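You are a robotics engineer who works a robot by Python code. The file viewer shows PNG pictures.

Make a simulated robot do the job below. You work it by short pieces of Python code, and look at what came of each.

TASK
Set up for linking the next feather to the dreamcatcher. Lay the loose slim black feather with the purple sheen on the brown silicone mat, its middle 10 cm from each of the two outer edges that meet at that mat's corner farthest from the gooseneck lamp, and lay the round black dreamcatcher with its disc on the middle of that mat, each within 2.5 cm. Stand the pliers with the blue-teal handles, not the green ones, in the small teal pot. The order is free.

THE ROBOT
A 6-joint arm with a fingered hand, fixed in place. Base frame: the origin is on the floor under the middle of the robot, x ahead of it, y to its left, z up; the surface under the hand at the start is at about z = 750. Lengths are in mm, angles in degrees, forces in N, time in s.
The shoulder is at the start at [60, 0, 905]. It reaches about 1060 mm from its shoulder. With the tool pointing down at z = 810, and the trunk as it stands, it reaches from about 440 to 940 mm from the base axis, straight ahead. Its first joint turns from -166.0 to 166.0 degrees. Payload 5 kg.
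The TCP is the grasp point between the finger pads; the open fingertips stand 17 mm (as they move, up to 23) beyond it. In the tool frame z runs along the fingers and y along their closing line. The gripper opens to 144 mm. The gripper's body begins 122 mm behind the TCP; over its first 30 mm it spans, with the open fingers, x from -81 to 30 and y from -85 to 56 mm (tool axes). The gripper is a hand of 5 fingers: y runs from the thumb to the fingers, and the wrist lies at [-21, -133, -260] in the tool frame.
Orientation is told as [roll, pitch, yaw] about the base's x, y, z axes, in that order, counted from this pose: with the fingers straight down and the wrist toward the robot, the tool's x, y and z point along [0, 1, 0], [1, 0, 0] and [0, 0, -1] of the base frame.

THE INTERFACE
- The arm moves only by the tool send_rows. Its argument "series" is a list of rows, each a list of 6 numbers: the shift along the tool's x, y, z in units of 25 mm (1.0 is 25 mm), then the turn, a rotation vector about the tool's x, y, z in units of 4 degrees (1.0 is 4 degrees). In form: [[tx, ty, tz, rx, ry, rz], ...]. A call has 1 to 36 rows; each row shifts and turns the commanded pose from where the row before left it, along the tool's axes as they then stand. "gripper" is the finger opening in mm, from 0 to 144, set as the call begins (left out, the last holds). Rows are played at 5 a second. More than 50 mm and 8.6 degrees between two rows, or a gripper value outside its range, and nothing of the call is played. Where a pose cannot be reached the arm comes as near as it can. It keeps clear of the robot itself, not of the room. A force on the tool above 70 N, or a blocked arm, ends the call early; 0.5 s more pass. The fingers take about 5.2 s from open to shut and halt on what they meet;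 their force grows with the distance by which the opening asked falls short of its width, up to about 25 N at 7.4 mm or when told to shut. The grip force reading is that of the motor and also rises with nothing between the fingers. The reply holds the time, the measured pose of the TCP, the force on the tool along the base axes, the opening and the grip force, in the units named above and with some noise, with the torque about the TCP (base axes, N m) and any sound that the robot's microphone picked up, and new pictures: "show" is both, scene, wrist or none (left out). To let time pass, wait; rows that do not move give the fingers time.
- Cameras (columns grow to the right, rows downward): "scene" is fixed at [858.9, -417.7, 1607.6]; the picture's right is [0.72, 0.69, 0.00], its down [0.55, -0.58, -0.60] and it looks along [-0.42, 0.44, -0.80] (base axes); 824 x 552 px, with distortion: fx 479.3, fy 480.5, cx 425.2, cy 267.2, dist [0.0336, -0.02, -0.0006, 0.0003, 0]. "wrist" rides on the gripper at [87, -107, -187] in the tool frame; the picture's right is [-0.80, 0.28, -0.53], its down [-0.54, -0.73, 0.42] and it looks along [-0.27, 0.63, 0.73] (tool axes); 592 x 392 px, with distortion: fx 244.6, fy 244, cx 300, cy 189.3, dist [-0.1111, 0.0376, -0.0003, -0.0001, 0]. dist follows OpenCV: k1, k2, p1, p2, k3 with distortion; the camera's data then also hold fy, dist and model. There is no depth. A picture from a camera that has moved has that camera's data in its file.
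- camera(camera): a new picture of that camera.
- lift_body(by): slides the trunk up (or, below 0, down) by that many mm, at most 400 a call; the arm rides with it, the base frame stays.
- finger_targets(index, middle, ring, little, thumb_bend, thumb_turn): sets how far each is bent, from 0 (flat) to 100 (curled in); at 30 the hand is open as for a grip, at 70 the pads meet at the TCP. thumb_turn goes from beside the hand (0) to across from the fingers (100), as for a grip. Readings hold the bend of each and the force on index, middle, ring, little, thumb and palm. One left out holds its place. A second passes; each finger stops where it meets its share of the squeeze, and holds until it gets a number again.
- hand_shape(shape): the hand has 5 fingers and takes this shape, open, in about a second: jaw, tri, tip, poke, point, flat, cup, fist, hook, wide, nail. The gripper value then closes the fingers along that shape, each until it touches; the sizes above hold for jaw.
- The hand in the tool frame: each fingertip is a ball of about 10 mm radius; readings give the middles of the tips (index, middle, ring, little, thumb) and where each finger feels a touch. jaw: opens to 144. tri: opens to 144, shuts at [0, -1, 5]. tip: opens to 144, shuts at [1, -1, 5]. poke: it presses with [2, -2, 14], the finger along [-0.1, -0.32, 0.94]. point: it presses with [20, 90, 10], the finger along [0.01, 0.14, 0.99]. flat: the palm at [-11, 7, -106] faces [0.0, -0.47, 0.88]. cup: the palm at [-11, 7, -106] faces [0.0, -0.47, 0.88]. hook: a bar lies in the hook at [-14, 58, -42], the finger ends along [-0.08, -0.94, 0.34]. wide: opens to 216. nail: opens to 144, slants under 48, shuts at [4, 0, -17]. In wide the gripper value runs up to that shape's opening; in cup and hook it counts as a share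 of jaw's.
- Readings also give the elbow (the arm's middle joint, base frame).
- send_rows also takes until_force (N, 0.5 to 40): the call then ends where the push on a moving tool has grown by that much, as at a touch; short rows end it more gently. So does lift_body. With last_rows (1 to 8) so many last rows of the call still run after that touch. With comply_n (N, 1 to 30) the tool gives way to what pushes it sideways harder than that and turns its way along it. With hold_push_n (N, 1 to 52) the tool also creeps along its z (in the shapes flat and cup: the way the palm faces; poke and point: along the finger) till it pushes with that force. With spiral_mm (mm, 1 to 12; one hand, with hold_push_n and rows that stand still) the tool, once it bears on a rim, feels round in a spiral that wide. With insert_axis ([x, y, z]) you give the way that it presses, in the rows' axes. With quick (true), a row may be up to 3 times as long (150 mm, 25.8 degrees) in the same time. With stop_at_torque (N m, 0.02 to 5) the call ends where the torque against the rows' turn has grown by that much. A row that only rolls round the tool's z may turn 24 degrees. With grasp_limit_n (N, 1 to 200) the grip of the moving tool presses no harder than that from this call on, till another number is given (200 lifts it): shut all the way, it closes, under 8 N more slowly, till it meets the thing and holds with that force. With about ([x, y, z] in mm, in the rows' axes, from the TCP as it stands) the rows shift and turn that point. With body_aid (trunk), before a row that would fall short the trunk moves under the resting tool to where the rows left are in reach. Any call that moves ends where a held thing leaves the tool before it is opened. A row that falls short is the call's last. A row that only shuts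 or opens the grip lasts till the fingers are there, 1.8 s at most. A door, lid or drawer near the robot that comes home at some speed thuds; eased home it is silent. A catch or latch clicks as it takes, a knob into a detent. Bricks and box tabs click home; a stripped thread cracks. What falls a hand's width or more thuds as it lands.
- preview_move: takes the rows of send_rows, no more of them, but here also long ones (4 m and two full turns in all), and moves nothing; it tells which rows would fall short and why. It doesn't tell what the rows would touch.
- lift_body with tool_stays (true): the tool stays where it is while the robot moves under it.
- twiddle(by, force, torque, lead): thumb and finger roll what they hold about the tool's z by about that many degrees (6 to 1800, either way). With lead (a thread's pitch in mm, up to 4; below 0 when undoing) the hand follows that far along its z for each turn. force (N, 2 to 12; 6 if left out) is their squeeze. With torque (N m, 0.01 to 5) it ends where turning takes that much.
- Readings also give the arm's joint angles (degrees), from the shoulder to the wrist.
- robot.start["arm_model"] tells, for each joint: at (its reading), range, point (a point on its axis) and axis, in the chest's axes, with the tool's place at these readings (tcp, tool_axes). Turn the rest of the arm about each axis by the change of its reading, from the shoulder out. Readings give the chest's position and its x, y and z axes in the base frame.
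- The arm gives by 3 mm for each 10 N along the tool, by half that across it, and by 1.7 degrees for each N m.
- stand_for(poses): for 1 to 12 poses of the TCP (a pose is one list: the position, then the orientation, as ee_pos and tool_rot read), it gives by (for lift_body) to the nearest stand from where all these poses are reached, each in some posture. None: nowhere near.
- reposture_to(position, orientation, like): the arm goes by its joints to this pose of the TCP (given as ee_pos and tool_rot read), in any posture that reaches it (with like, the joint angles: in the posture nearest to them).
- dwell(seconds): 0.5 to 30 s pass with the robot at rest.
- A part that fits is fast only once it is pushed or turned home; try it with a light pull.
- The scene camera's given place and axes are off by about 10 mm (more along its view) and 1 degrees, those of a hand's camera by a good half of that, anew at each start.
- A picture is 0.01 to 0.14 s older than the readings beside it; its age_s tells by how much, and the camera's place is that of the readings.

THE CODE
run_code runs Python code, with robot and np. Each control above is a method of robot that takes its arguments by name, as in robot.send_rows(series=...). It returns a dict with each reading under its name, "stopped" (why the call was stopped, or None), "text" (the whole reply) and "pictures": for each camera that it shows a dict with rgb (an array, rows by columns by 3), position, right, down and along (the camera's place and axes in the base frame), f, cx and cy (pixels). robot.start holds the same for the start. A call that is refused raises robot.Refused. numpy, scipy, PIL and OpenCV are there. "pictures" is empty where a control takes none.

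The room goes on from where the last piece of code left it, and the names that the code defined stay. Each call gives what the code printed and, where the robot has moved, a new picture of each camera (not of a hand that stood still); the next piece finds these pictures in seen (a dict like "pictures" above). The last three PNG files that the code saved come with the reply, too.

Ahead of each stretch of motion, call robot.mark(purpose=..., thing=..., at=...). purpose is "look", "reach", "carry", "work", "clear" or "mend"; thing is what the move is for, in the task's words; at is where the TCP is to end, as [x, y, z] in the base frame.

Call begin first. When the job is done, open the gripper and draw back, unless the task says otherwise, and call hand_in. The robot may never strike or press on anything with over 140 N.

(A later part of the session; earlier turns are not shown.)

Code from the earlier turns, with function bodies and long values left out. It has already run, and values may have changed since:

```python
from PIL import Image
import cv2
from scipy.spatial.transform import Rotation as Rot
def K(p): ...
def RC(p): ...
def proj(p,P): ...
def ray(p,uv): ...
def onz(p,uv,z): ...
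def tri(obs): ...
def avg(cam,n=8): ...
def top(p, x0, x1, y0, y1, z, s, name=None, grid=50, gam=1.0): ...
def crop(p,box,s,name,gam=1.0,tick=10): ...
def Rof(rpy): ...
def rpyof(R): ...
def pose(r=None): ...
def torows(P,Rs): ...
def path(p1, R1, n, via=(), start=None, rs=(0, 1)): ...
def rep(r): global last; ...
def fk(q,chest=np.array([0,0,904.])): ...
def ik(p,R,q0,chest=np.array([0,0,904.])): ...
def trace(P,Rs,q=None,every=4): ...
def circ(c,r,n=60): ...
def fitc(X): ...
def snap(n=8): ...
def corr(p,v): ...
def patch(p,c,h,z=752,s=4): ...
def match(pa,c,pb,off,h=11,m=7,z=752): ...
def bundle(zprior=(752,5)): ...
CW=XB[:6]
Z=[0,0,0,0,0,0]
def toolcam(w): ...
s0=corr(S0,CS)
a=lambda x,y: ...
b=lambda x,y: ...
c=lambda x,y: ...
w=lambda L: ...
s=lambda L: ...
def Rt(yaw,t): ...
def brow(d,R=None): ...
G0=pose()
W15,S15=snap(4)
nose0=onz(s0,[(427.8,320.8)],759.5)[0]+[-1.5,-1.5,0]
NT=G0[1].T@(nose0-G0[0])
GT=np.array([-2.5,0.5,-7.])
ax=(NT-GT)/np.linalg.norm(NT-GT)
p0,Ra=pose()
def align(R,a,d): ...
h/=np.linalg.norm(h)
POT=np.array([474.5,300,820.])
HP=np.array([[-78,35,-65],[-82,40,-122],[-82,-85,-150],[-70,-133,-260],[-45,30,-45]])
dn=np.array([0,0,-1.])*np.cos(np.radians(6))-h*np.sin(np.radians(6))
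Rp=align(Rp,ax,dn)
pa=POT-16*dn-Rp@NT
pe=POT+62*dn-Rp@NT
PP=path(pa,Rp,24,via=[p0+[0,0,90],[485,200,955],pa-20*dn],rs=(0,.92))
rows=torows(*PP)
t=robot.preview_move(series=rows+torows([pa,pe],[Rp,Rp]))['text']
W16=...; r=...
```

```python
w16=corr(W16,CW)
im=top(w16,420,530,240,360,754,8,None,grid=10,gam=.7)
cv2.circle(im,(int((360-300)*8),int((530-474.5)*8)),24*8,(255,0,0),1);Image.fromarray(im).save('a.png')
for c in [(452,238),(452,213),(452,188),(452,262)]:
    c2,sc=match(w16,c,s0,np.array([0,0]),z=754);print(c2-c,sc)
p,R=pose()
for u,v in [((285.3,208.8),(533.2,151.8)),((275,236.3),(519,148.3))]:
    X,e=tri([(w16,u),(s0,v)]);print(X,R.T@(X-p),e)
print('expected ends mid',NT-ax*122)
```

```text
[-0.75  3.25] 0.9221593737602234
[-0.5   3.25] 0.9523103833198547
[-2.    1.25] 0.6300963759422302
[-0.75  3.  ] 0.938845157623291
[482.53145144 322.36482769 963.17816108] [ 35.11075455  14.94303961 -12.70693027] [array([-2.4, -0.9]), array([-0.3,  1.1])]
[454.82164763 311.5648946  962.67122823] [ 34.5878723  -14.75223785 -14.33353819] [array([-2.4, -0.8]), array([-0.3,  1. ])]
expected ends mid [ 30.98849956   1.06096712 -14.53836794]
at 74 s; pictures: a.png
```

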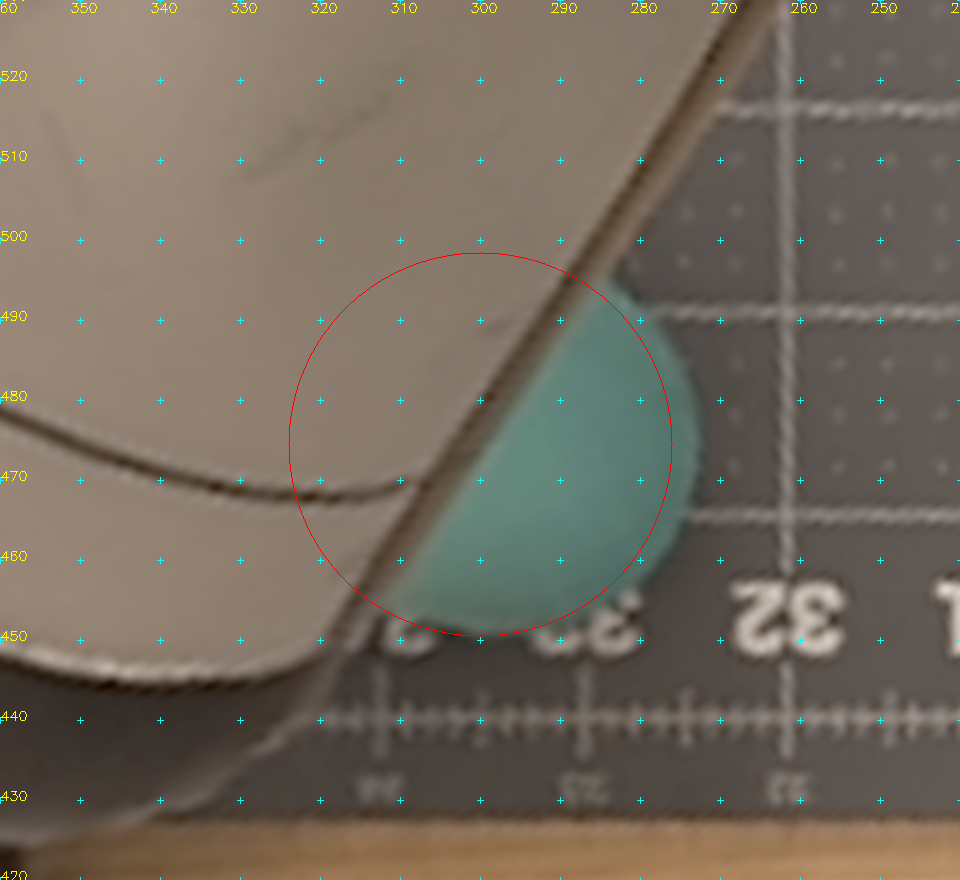

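```python
POT=np.array([475,298,820.])
p,R=pose();pm=POT+48*dn-R@NT
C=[p,POT-R@NT,pm]
PP=path(pm,R,12,via=[POT-R@NT]);rows=torows(*PP)
r=rep(robot.send_rows(series=rows,until_force=2.5));print(r.get('touch'))
W17,S17=snap(6)
p,R=pose();print('nose',p+R@NT)
im=W17['rgb'].copy()
for uv in proj(corr(W17,CW),circ(POT,24,30)):im[int(round(uv[1])),int(round(uv[0]))]=(255,0,0)
crop(im,(240,180,400,350),6,'b.png',0.7)
crop(S17,(470,140,570,250),9,'c.png',0.7)
```

```text
{'stopped': None, 'clock': 77.6, 'ee_pos': [472.8, 306.9, 860.2], 'tool_rot': [71.8, -1.0, 17.9], 'wrist_force': [0.2, 0.7, 0.3], 'finger_gap': 35.7, 'grip_force': 16.4, 'bend': [70.0, 100.0, 100.0, 100.0, 48.0, 100.0], 'finger forces': [13.6, 0.0, 0.0, 0.1, 13.6, 0.0], 'joint angles': [-3.7, 11.3, 0.0, 136.1, 81.7, 77.0, -91.1]}
tips tool [[2.1, 28.6, -14.1], [-12.1, -3.3, -83.6], [-34.6, -6.0, -92.3], [-52.2, -8.1, -100.2], [2.7, -30.4, -17.2]]
tips base [[503.8, 303.5, 867.1], [495.0, 226.6, 874.8], [497.4, 211.4, 856.1], [499.7, 198.4, 841.8], [448.5, 282.8, 867.6]]
[[-2.0, 22.7, -5.9], None, None, None, [-2.1, -22.5, -6.1]]
nose [478.23762632 291.99635076 772.75682634]
at 78 s; pictures: scene, wrist, b.png, c.png
```

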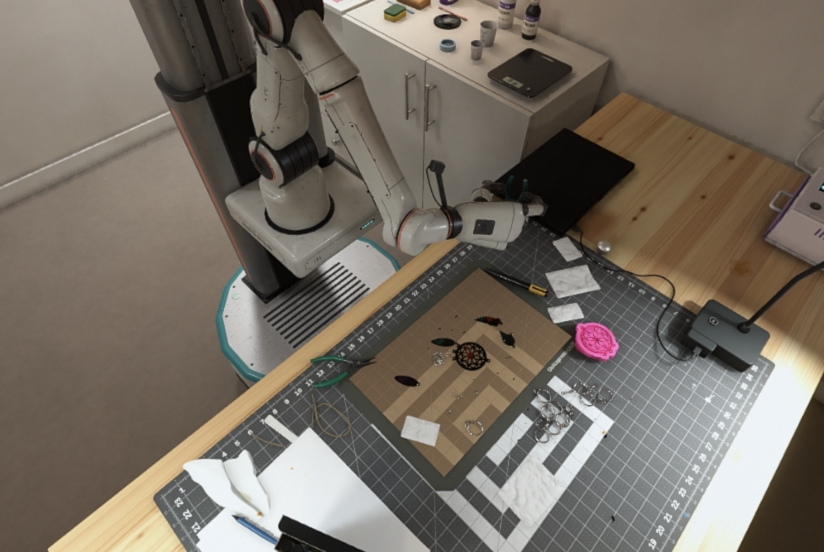

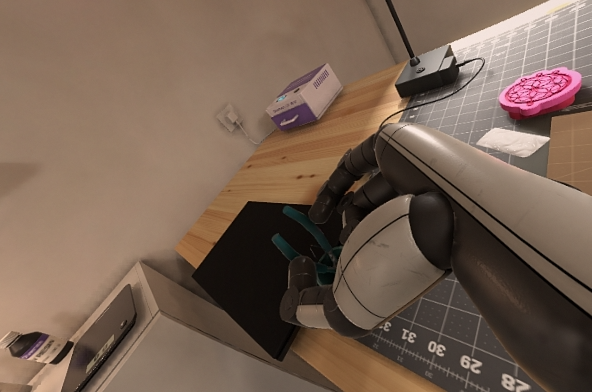

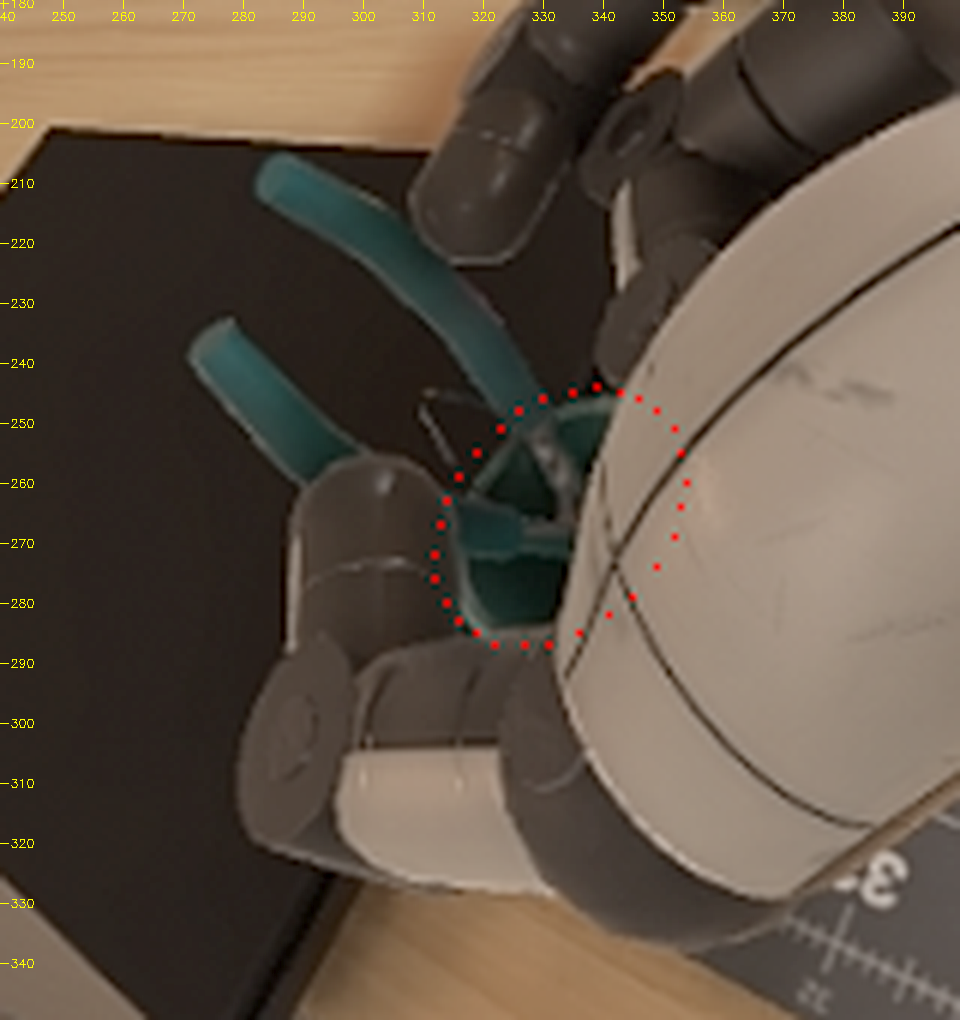

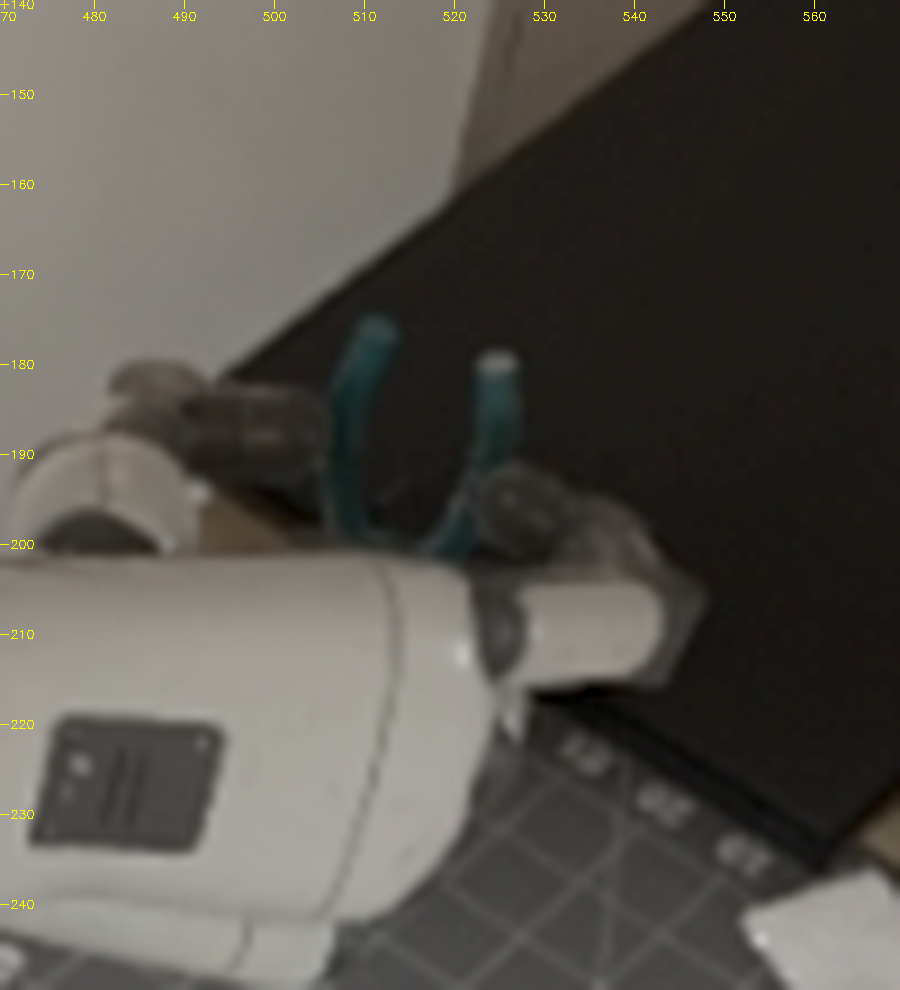

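```python
rows=[brow(dn*3+[0,-.3,0])]*3+[brow(dn*1.3)]*9
r=rep(robot.send_rows(series=rows,until_force=2));print(r.get('touch'),r['ft_torque'])
W18,S18=snap(6)
p,R=pose();print('nose',p+R@NT)
im=W18['rgb'].copy()
for uv in proj(corr(W18,CW),circ(POT,24,30)):im[int(round(uv[1])),int(round(uv[0]))]=(255,0,0)
crop(im,(260,180,380,320),8,'b.png',0.55)
crop(S18,(460,160,570,270),9,'c.png',0.7)
```

```text
{'stopped': "stopped in row 8: the force on the tool changed by as much as was asked; the commanded pose now lies on the row's line, as far along as the tool got", 'clock': 79.7, 'ee_pos': [471.8, 305.2, 848.3], 'tool_rot': [71.8, -1.0, 17.9], 'wrist_force': [0.1, 0.2, -0.4], 'finger_gap': 35.8, 'grip_force': 15.8, 'bend': [70.0, 100.0, 100.0, 100.0, 48.0, 100.0], 'finger forces': [13.9, 0.0, 0.0, 0.0, 13.7, 0.0], 'joint angles': [-3.4, 13.1, 0.0, 136.1, 81.9, 77.7, -93.2]}
tips tool [[3.0, 28.1, -15.6], [-12.1, -3.3, -83.6], [-34.6, -6.0, -92.3], [-52.2, -8.1, -100.2], [3.0, -30.6, -16.2]]
tips base [[502.7, 300.6, 856.5], [494.0, 224.9, 862.9], [496.4, 209.7, 844.2], [498.7, 196.7, 829.9], [447.0, 282.0, 855.7]]
[[-1.8, 22.5, -5.6], None, None, None, [-1.5, -22.8, -5.8]] [0.02, -0.01, 0.0]
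nose [477.23762632 290.29635076 760.85682634]
at 80 s; pictures: scene, wrist, b.png, c.png
```

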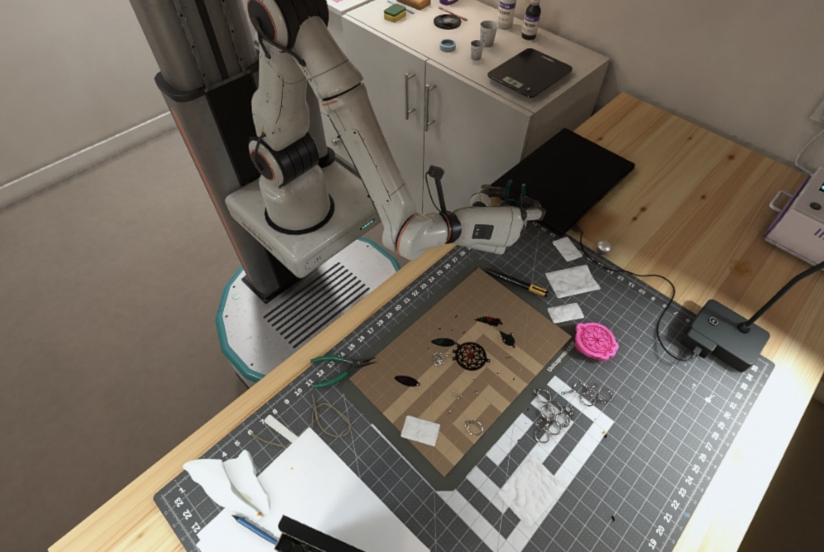

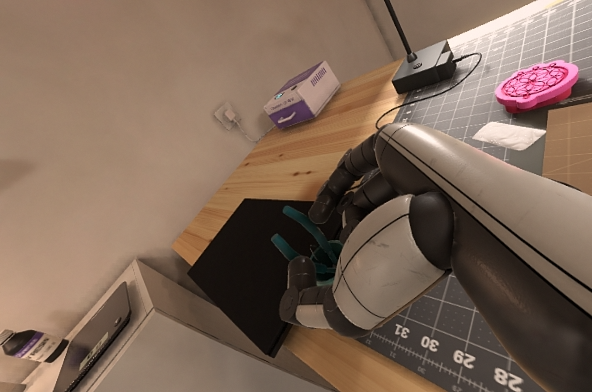

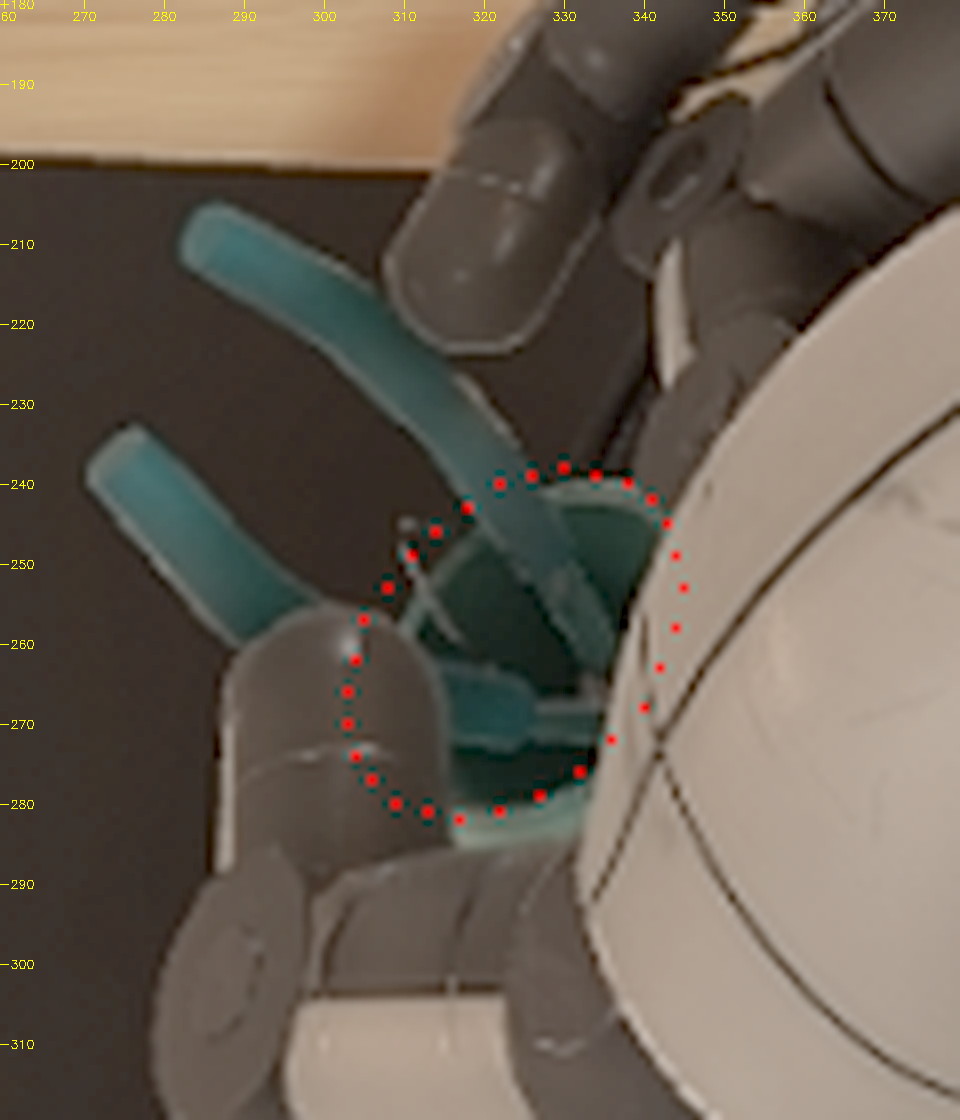

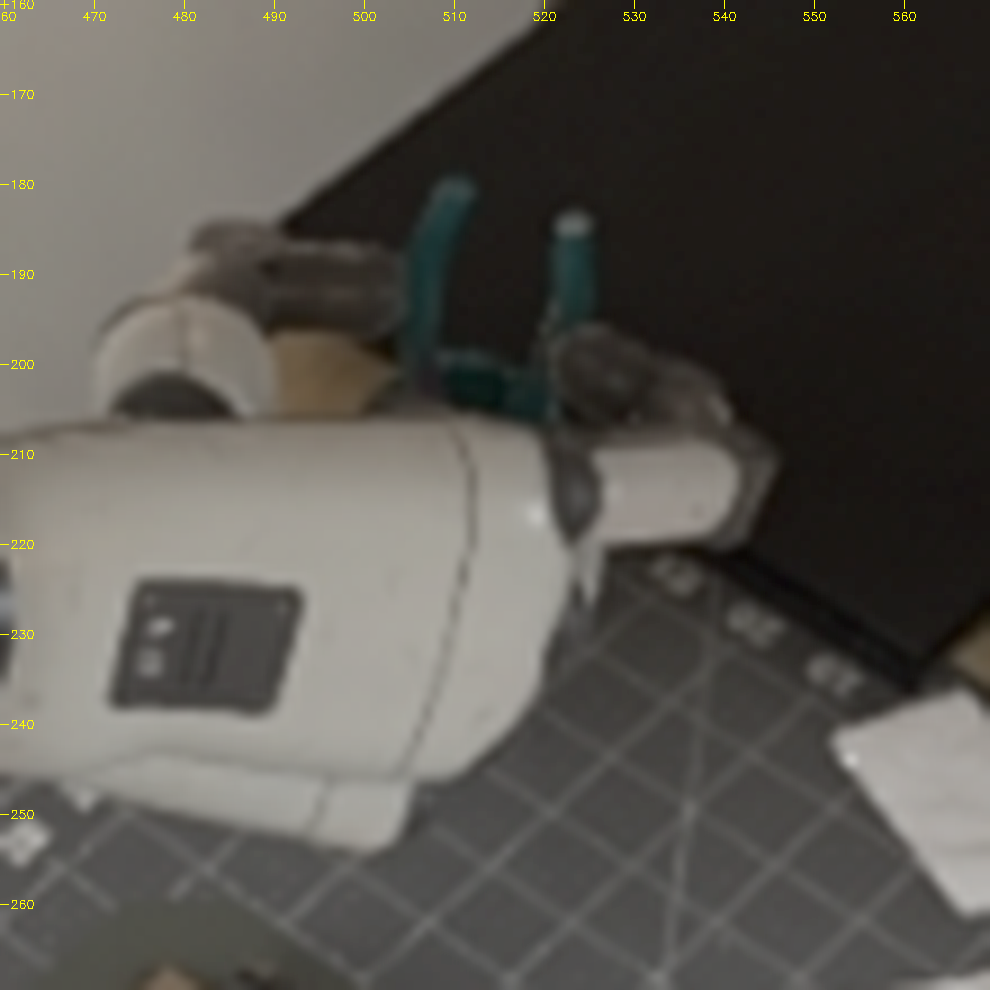

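```python
robot.mark(purpose='clear',thing='pliers with the blue-teal handles',at=[490,250,1010])
r=rep(robot.send_rows(series=[Z],gripper=88));print(r.get('touch'),r['text'])
W19,S19=snap(6)
crop(W19,(240,170,380,340),7,'b.png',0.55)
crop(S19,(460,160,570,270),9,'c.png',0.7)
```

```text
{'stopped': None, 'clock': 81.5, 'ee_pos': [471.8, 305.2, 848.4], 'tool_rot': [71.8, -1.0, 17.9], 'wrist_force': [-0.2, -0.2, -0.1], 'finger_gap': 86.5, 'grip_force': 0.1, 'bend': [45.0, 93.0, 95.0, 96.0, 46.0, 100.0], 'finger forces': [0.0, 0.0, 0.0, 0.0, 0.0, 0.0], 'joint angles': [-3.4, 13.1, 0.0, 136.1, 81.9, 77.7, -93.2]}
tips tool [[0.1, 54.3, 5.5], [-12.0, -5.0, -66.9], [-35.9, -10.3, -78.4], [-52.1, -11.2, -88.0], [0.3, -55.2, 4.4]]
tips base [[521.9, 326.9, 847.7], [487.6, 239.6, 857.8], [488.5, 220.5, 838.6], [492.2, 206.8, 826.2], [418.0, 292.3, 846.3]]
None clock: 81.5
ee_pos: [471.8, 305.2, 848.4]
tool_rot: [71.8, -1.0, 17.9]
wrist_force: [-0.2, -0.2, -0.1]
mean force: [0.07, 0.08, -0.22]
ft_torque: [-0.01, 0.0, -0.01]
finger_gap: 86.5
grip_force: 0.1
shape: nail
bend: [45.0, 93.0, 95.0, 96.0, 46.0, 100.0]
finger forces: [0.0, 0.0, 0.0, 0.0, 0.0, 0.0]
fingertips: [[0.1, 54.3, 5.5], [-12.0, -5.0, -66.9], [-35.9, -10.3, -78.4], [-52.1, -11.2, -88.0], [0.3, -55.2, 4.4]]
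joint angles: [-3.4, 13.1, 0.0, 136.1, 81.9, 77.7, -93.2]
elbow: [175.0, 7.2, 1241.0]
joints allow a turn about the tool's z of: [190.0, -60.0]
trunk travel left (down, up): [-314.0, 276.0]
chest position: [0.7, 1.3, 904.8]
chest axes: [[1.0, 0.0, -0.0007], [0.0, 1.0, -0.0007], [0.0007, 0.0007, 1.0]]
heard: thud
at 82 s; pictures: scene, wrist, b.png, c.png
```

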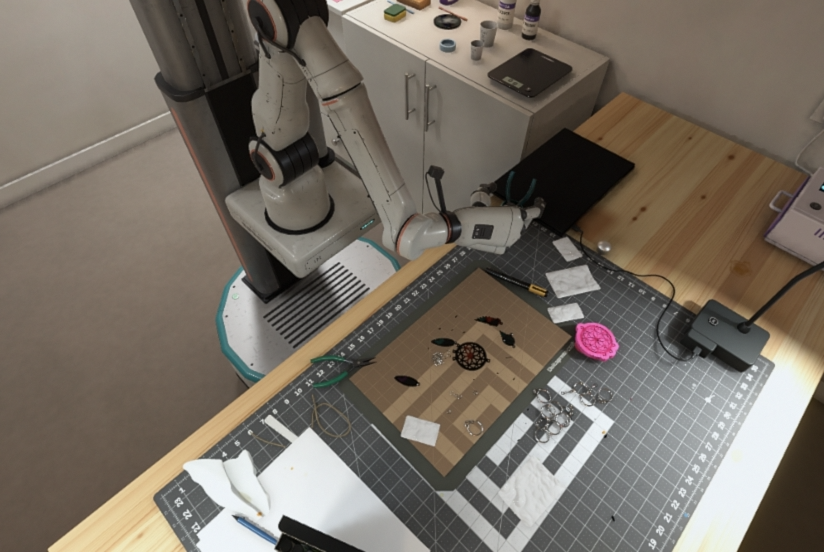

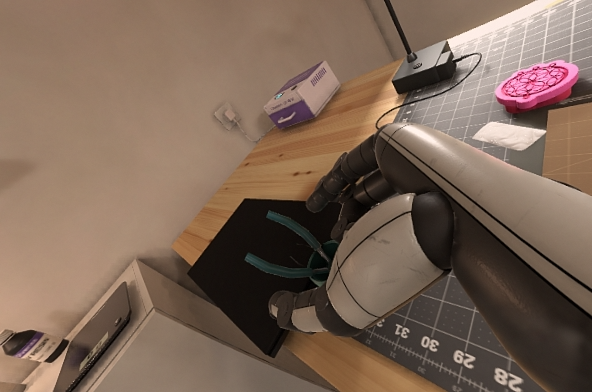

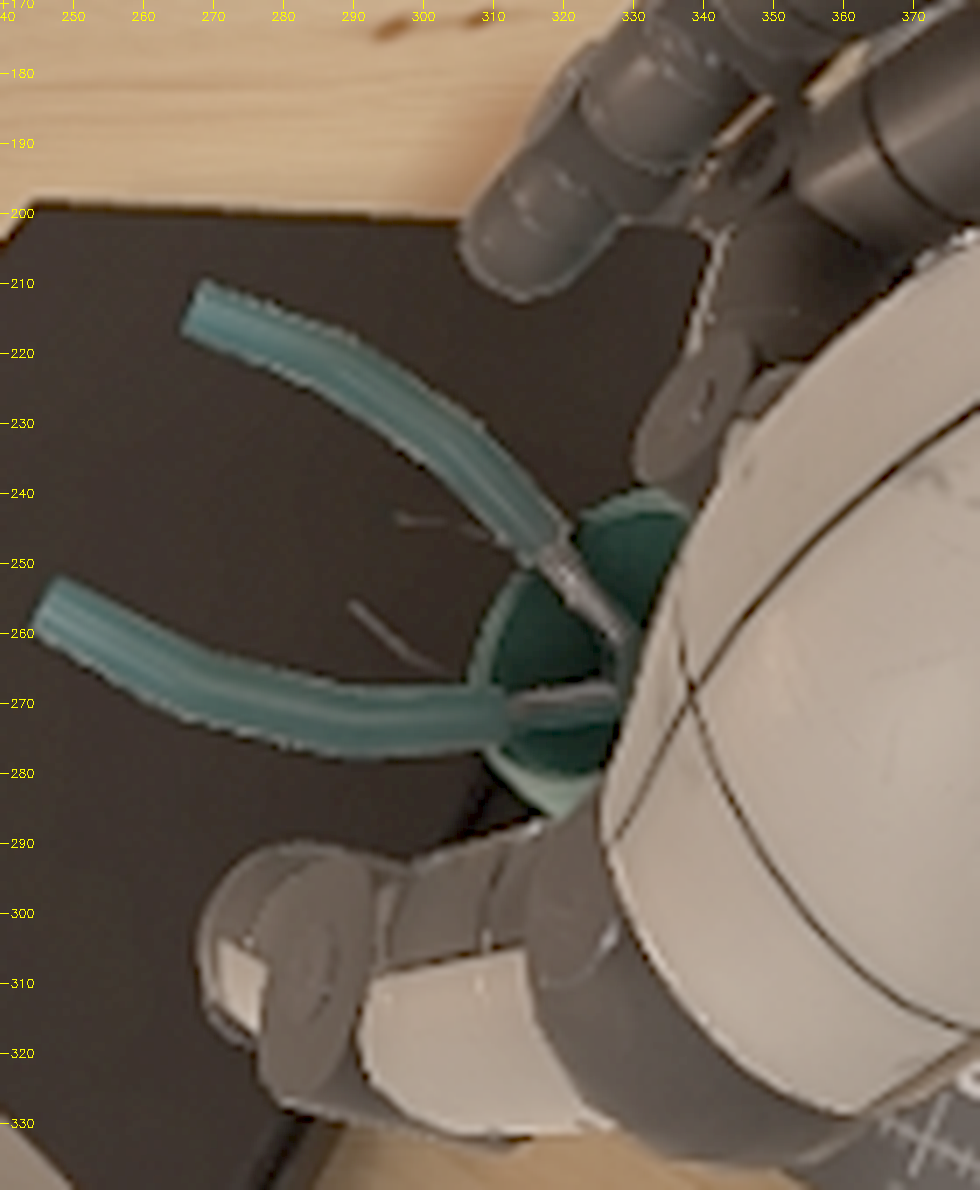

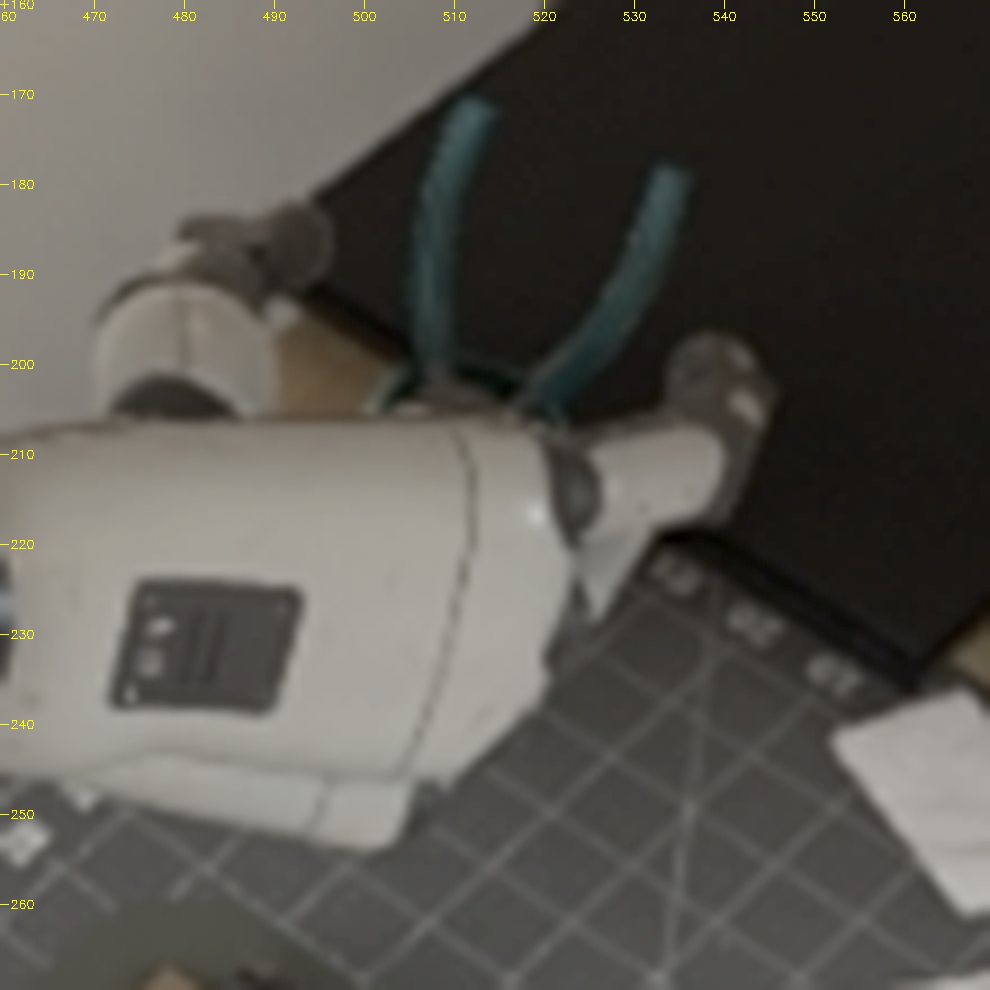

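```python
w19=corr(W19,CW);w19['position']=w19['position']+[-0.7,3.2,0]
a=lambda x,y:(x/7+240-.5,y/7+170-.5)
b=lambda x,y:(x/9+460-.5,y/9+160-.5)
Q={}
for n,u,v in [('endF',a(192,307),b(672,168)),('endN',a(45,603),b(478,100)),('slF',a(552,548),b(535,402)),('slN',a(512,714),b(437,367))]:
    X,e=tri([(w19,u),(s0,v)]);Q[n]=X;print(n,np.round(X,1),e)
E=(Q['endF']+Q['endN'])/2;Sl=(Q['slF']+Q['slN'])/2;d=(Sl-E)/np.linalg.norm(Sl-E)
print(np.linalg.norm(Sl-E),d,np.degrees(np.arccos(-d[2])),E+122*d)
p0,Ra=pose()
p1=np.array([515,170,1010.]);R1=Rt(12,-40)
PP=path(p1,R1,14,via=[p0-60*Ra[:,2]+[0,0,40]],rs=(.25,1));rows=torows(*PP)
for p,R in list(zip(*PP))[::2]:print(np.round(p),np.round(p+HP@R.T).tolist())
trace(*PP);print(robot.preview_move(series=rows)['text'])
```

```text
endF [484.7 353.6 874.1] [array([-1.7, -0.3]), array([-0.1,  0.8])]
endN [435.7 339.6 873.8] [array([-2.2, -0.3]), array([-0.1,  1. ])]
slF [483.6 314.3 822.1] [array([-0.9, -0.4]), array([-0.2,  0.4])]
slN [458.6 305.9 821.9] [array([-1.6, -0.8]), array([-0.4,  0.7])]
64.44837182928043 [ 0.16998323 -0.56683955 -0.80610088] 36.28329236361661 [480.91055467 277.46208565 775.61299053]
[472. 305. 848.] [[532.0, 234.0, 795.0], [554.0, 183.0, 809.0], [443.0, 119.0, 816.0], [428.0, 8.0, 861.0], [518.0, 261.0, 820.0]]
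[474. 300. 854.] [[534.0, 229.0, 801.0], [556.0, 178.0, 815.0], [445.0, 114.0, 822.0], [429.0, 3.0, 867.0], [520.0, 255.0, 826.0]]
[479. 284. 872.] [[539.0, 213.0, 819.0], [561.0, 161.0, 833.0], [450.0, 98.0, 840.0], [434.0, -13.0, 885.0], [525.0, 239.0, 844.0]]
[487. 259. 901.] [[547.0, 184.0, 854.0], [568.0, 133.0, 872.0], [456.0, 72.0, 881.0], [438.0, -36.0, 934.0], [533.0, 212.0, 877.0]]
[496. 229. 937.] [[556.0, 146.0, 903.0], [574.0, 98.0, 928.0], [460.0, 41.0, 942.0], [438.0, -57.0, 1008.0], [542.0, 178.0, 921.0]]
[506. 200. 973.] [[564.0, 111.0, 955.0], [580.0, 67.0, 988.0], [463.0, 16.0, 1006.0], [435.0, -70.0, 1086.0], [550.0, 145.0, 967.0]]
[ 512.  178. 1000.] [[569.0, 87.0, 995.0], [583.0, 47.0, 1034.0], [465.0, 1.0, 1054.0], [432.0, -73.0, 1143.0], [556.0, 122.0, 1002.0]]
[ 515.  170. 1010.] [[570.0, 78.0, 1010.0], [583.0, 40.0, 1051.0], [465.0, -3.0, 1072.0], [431.0, -74.0, 1164.0], [558.0, 114.0, 1016.0]]
0 [472. 305. 848.] [ -4.  13.   0. 136.  82.  78. -93.] 0.0 wrist [422.  22. 907.]
4 [479. 284. 872.] [ -0.  10.  -0. 135.  77.  79. -89.] 0.0 wrist [428.   1. 932.]
8 [496. 229. 937.] [  5.  -3.  -0. 130.  61.  71. -69.] 0.0 wrist [ 431.  -33. 1050.]
12 [ 512.  178. 1000.] [  6. -12.  -0. 119.  40.  66. -48.] 0.0 wrist [ 424.  -39. 1177.]
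14 [ 515.  170. 1010.] [  6. -13.   0. 117.  36.  66. -45.] 0.0 wrist [ 423.  -37. 1196.]
every row is in reach
fingertips at the last pose, as now bent (base frame): [[567.0, 185.0, 1006.0], [521.0, 118.0, 1054.0], [522.0, 93.0, 1049.0], [524.0, 74.0, 1045.0], [461.0, 161.0, 1007.0]]
at 82 s; pictures: scene, wrist
```

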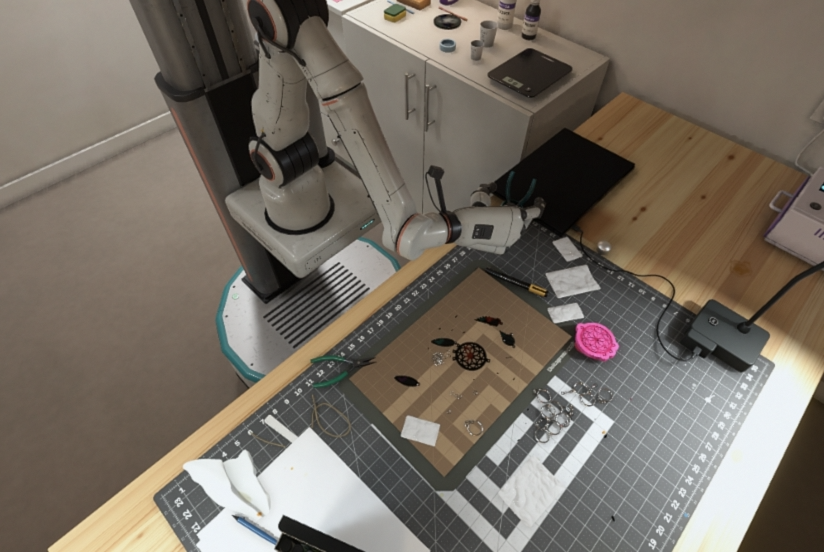

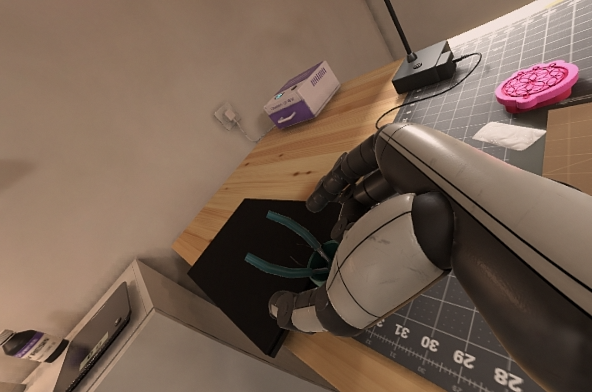

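```python
p0,Ra=pose()
R1=Rot.from_euler('z',-1.5,degrees=True).as_matrix()@Ra@Rot.from_rotvec([0,-np.radians(30),0]).as_matrix()
Gb=np.array([465.3,328.5,851.5]);BT=np.array([.5,-.8,-7.])
p1=Gb-R1@BT
robot.mark(purpose='mend',thing='pliers with the blue-teal handles',at=p1.tolist())
PP=path(p1,R1,11,via=[p0+[0,0,6]],rs=(0,.8));rows=torows(*PP)
CF=np.array([[-12,25,-42],[-36,22,-52],[-58,20,-62],[-70,35,-75],[0,45,5],[0,-47,5]])
def potdist(X):
    r=np.hypot(X[:,0]-475,X[:,1]-297)-24;z=X[:,2]-822;return np.round(np.hypot(np.maximum(r,0),np.maximum(z,0))-11)
for p,R in zip(*PP):print(np.round(p),potdist(p+CF@R.T))
t=robot.preview_move(series=rows)['text'];print(t)
if t.startswith('every') and min(potdist(p+CF@R.T).min() for p,R in zip(*PP))>10:
    r=rep(robot.send_rows(series=rows,gripper=72));print(r.get('touch'))
    W20,S20=snap(8)
    crop(W20,(240,170,380,340),7,'b.png',0.55)
    crop(S20,(460,160,570,270),9,'c.png',0.7)
    top(toolcam(W20),-60,50,-60,60,7,8,'a.png',grid=10,gam=.6)
```

```text
[472. 305. 848.] [23. 22. 36. 56. 23. 24.]
[472. 305. 849.] [24. 23. 37. 57. 23. 24.]
[472. 305. 849.] [26. 25. 38. 59. 24. 24.]
[472. 306. 850.] [29. 27. 39. 60. 24. 25.]
[471. 308. 851.] [32. 30. 41. 61. 24. 25.]
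[471. 310. 851.] [35. 32. 42. 62. 25. 26.]
[470. 314. 851.] [37. 33. 42. 61. 26. 26.]
[468. 319. 850.] [39. 34. 40. 60. 27. 27.]
[467. 324. 848.] [39. 33. 38. 57. 28. 28.]
[466. 329. 847.] [38. 31. 35. 53. 30. 30.]
[465. 332. 846.] [37. 30. 32. 50. 31. 31.]
[465. 333. 846.] [37. 29. 31. 49. 32. 31.]
every row is in reach
fingertips at the last pose, as now bent (base frame): [[516.0, 351.0, 843.0], [474.0, 279.0, 888.0], [477.0, 254.0, 881.0], [480.0, 235.0, 877.0], [411.0, 319.0, 842.0]]
{'stopped': None, 'clock': 84.0, 'ee_pos': [463.8, 331.4, 845.4], 'tool_rot': [41.5, -0.7, 16.4], 'wrist_force': [0.1, 0.2, 0.7], 'finger_gap': 72.1, 'grip_force': 0.0, 'bend': [50.0, 93.0, 95.0, 96.0, 51.0, 100.0], 'finger forces': [0.1, 0.0, 0.0, 0.0, 0.0, 0.0], 'joint angles': [-19.0, -5.1, 0.0, 135.4, 76.5, 35.1, -63.7]}
tips tool [[0.5, 45.1, 5.2], [-13.0, -4.7, -66.5], [-35.7, -9.7, -78.4], [-51.8, -11.7, -88.4], [0.2, -47.1, 4.3]]
tips base [[506.0, 347.8, 842.4], [474.0, 278.3, 886.5], [476.3, 253.1, 880.3], [479.7, 234.6, 877.1], [417.8, 321.0, 841.7]]
None
at 84 s; pictures: scene, wrist, b.png, c.png, a.png
```

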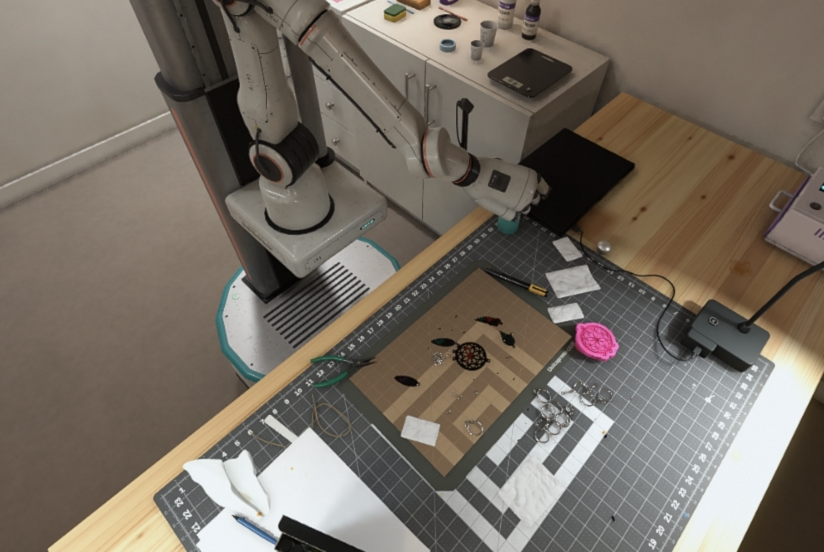

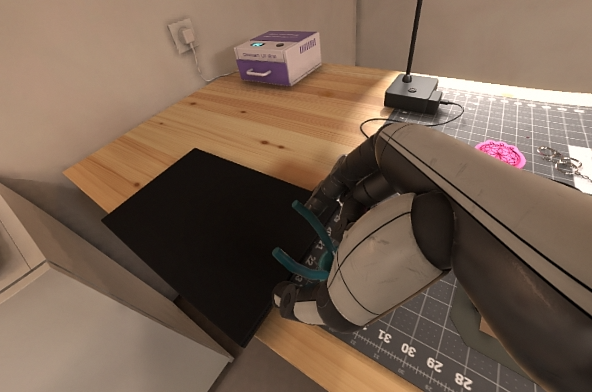

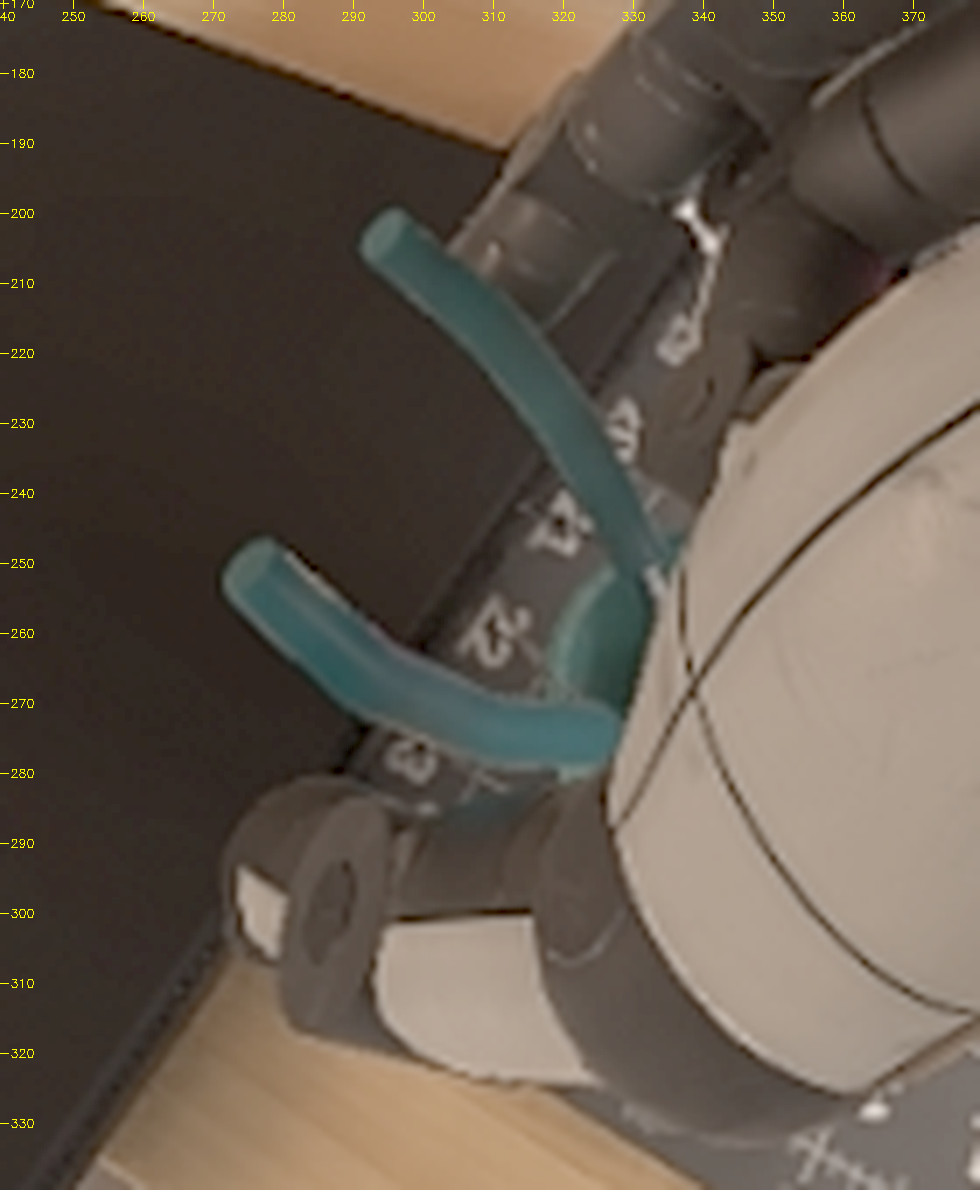

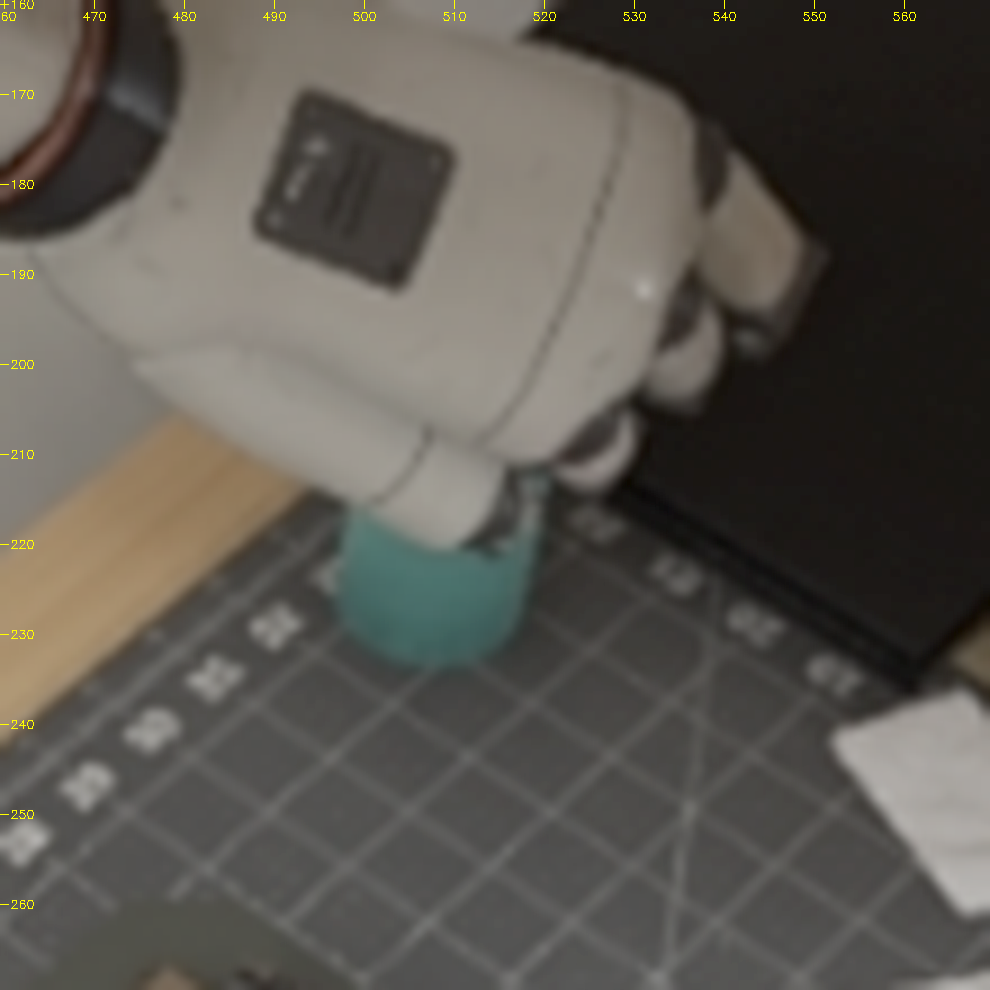

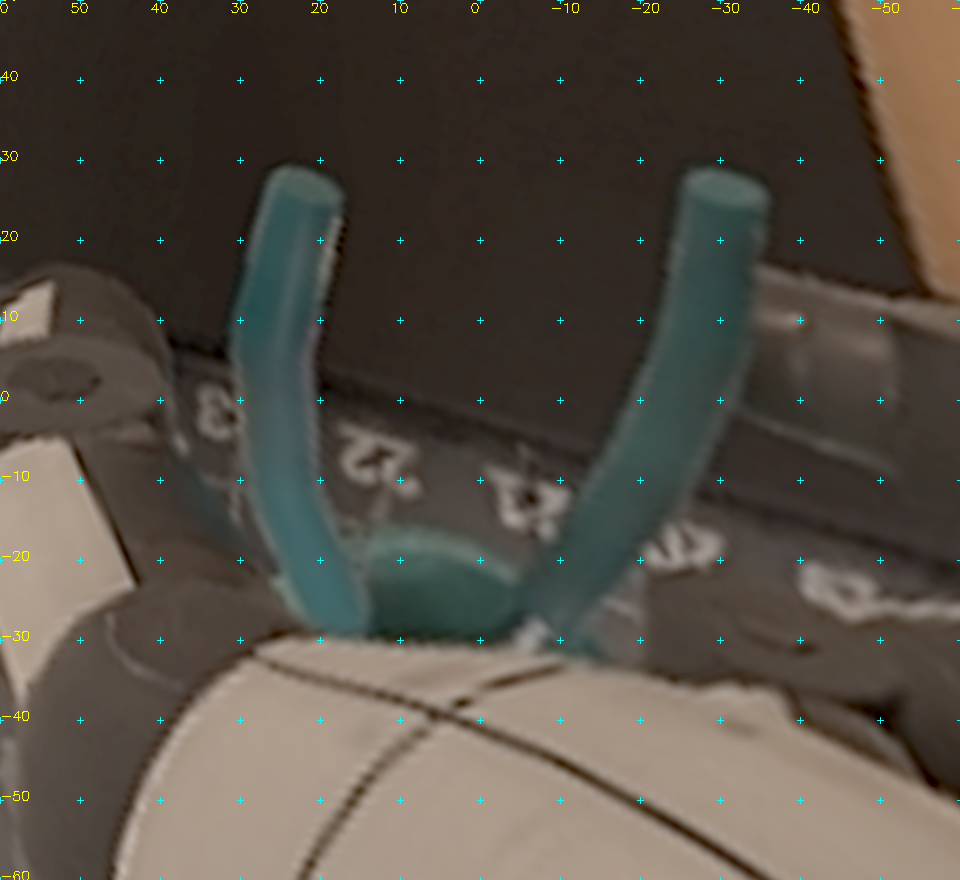

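```python
w20=corr(W20,CW);offs=[]
for c in [(452,238),(452,213),(452,188),(452,163),(452,137)]:
    c2,sc=match(w20,c,s0,np.array([0,0]),z=754);print(c2-c,sc)
    if sc>.8:offs.append(c2-c)
off=np.r_[np.median(offs,0),0];w20['position']=w20['position']+off
p,R=pose()
for n,u,v,u2 in [('endF',a(192,307),b(672,168),a(385,237)),('endN',a(45,603),b(478,100),a(252,567)),('slF',a(552,548),b(535,402),a(650,570))]:
    X,e=tri([(w19,u),(s0,v),(w20,u2)]);print(n,np.round(X,1),np.round(R.T@(X-off-p),1),e)
    X,e=tri([(w19,u),(w20,u2)]);print(n,np.round(X,1),np.round(R.T@(X-off-p),1),e)
```

```text
[-1.    3.25] 0.9225444197654724
[-0.75  3.5 ] 0.9531797766685486
[-0.75  3.5 ] 0.9530536532402039
[-0.25  3.  ] 0.8331218361854553
[-7.   -5.25] 0.752491295337677
endF [484.5 354.2 873.7] [ 28.   26.4 -12.7] [array([-1.8, -0.1]), array([-0. ,  0.8]), array([ 0.3, -0.1])]
endF [486.4 356.2 870.8] [27.  28.8 -9.5] [array([-0. ,  0.1]), array([ 0. , -0.1])]
endN [435.7 339.9 873.7] [ 28.4 -24.5 -13. ] [array([-2.3, -0.3]), array([0. , 0.9]), array([0.1, 0.2])]
endN [437.  341.8 870.4] [ 27.3 -22.7  -9.6] [array([-0.,  0.]), array([ 0., -0.])]
slF [483.4 315.3 821.2] [-34.5  13.7   2.1] [array([-1.2,  0.1]), array([-0.1,  0.4]), array([ 0.4, -0.2])]
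slF [484.5 316.3 818.7] [-35.6  15.1   4.4] [array([-0. ,  0.3]), array([ 0.1, -0.3])]
at 84 s; pictures: none, as the robot has not moved
```

```python
r=rep(robot.send_rows(series=[[0,0.04,0.015,0,0,0]]*2+[Z]*2,gripper=57,grasp_limit_n=8));print(r.get('touch'),r.get('heard'))
W21,S21=snap(6)
crop(W21,(240,170,380,340),7,'b.png',0.55)
top(toolcam(W21),-60,50,-60,60,7,8,'a.png',grid=10,gam=.6)
```

```text
{'stopped': 'stopped in row 4: the held thing left the tool; the commanded pose is now the measured one', 'clock': 85.3, 'ee_pos': [465.1, 333.2, 845.0], 'tool_rot': [41.5, -0.7, 16.4], 'wrist_force': [0.9, -0.2, -0.5], 'finger_gap': 68.9, 'grip_force': 7.4, 'bend': [48.0, 96.0, 98.0, 99.0, 48.0, 100.0], 'finger forces': [0.7, 0.0, 0.0, 0.0, 0.9, 0.0], 'joint angles': [-19.1, -4.6, 0.0, 135.0, 76.7, 35.0, -63.9]}
tips tool [[-0.7, 47.7, 7.0], [-12.4, -4.8, -74.2], [-34.9, -10.4, -85.4], [-50.6, -11.0, -93.6], [2.2, -22.6, -16.2]]
tips base [[509.8, 350.6, 839.9], [476.4, 275.6, 892.3], [478.0, 250.8, 885.7], [482.3, 234.1, 881.4], [445.8, 318.1, 858.3]]
[[6.9, 46.5, -28.9], None, None, None, [0.1, -13.6, -16.3]] None
at 86 s; pictures: scene, wrist, b.png, a.png
```

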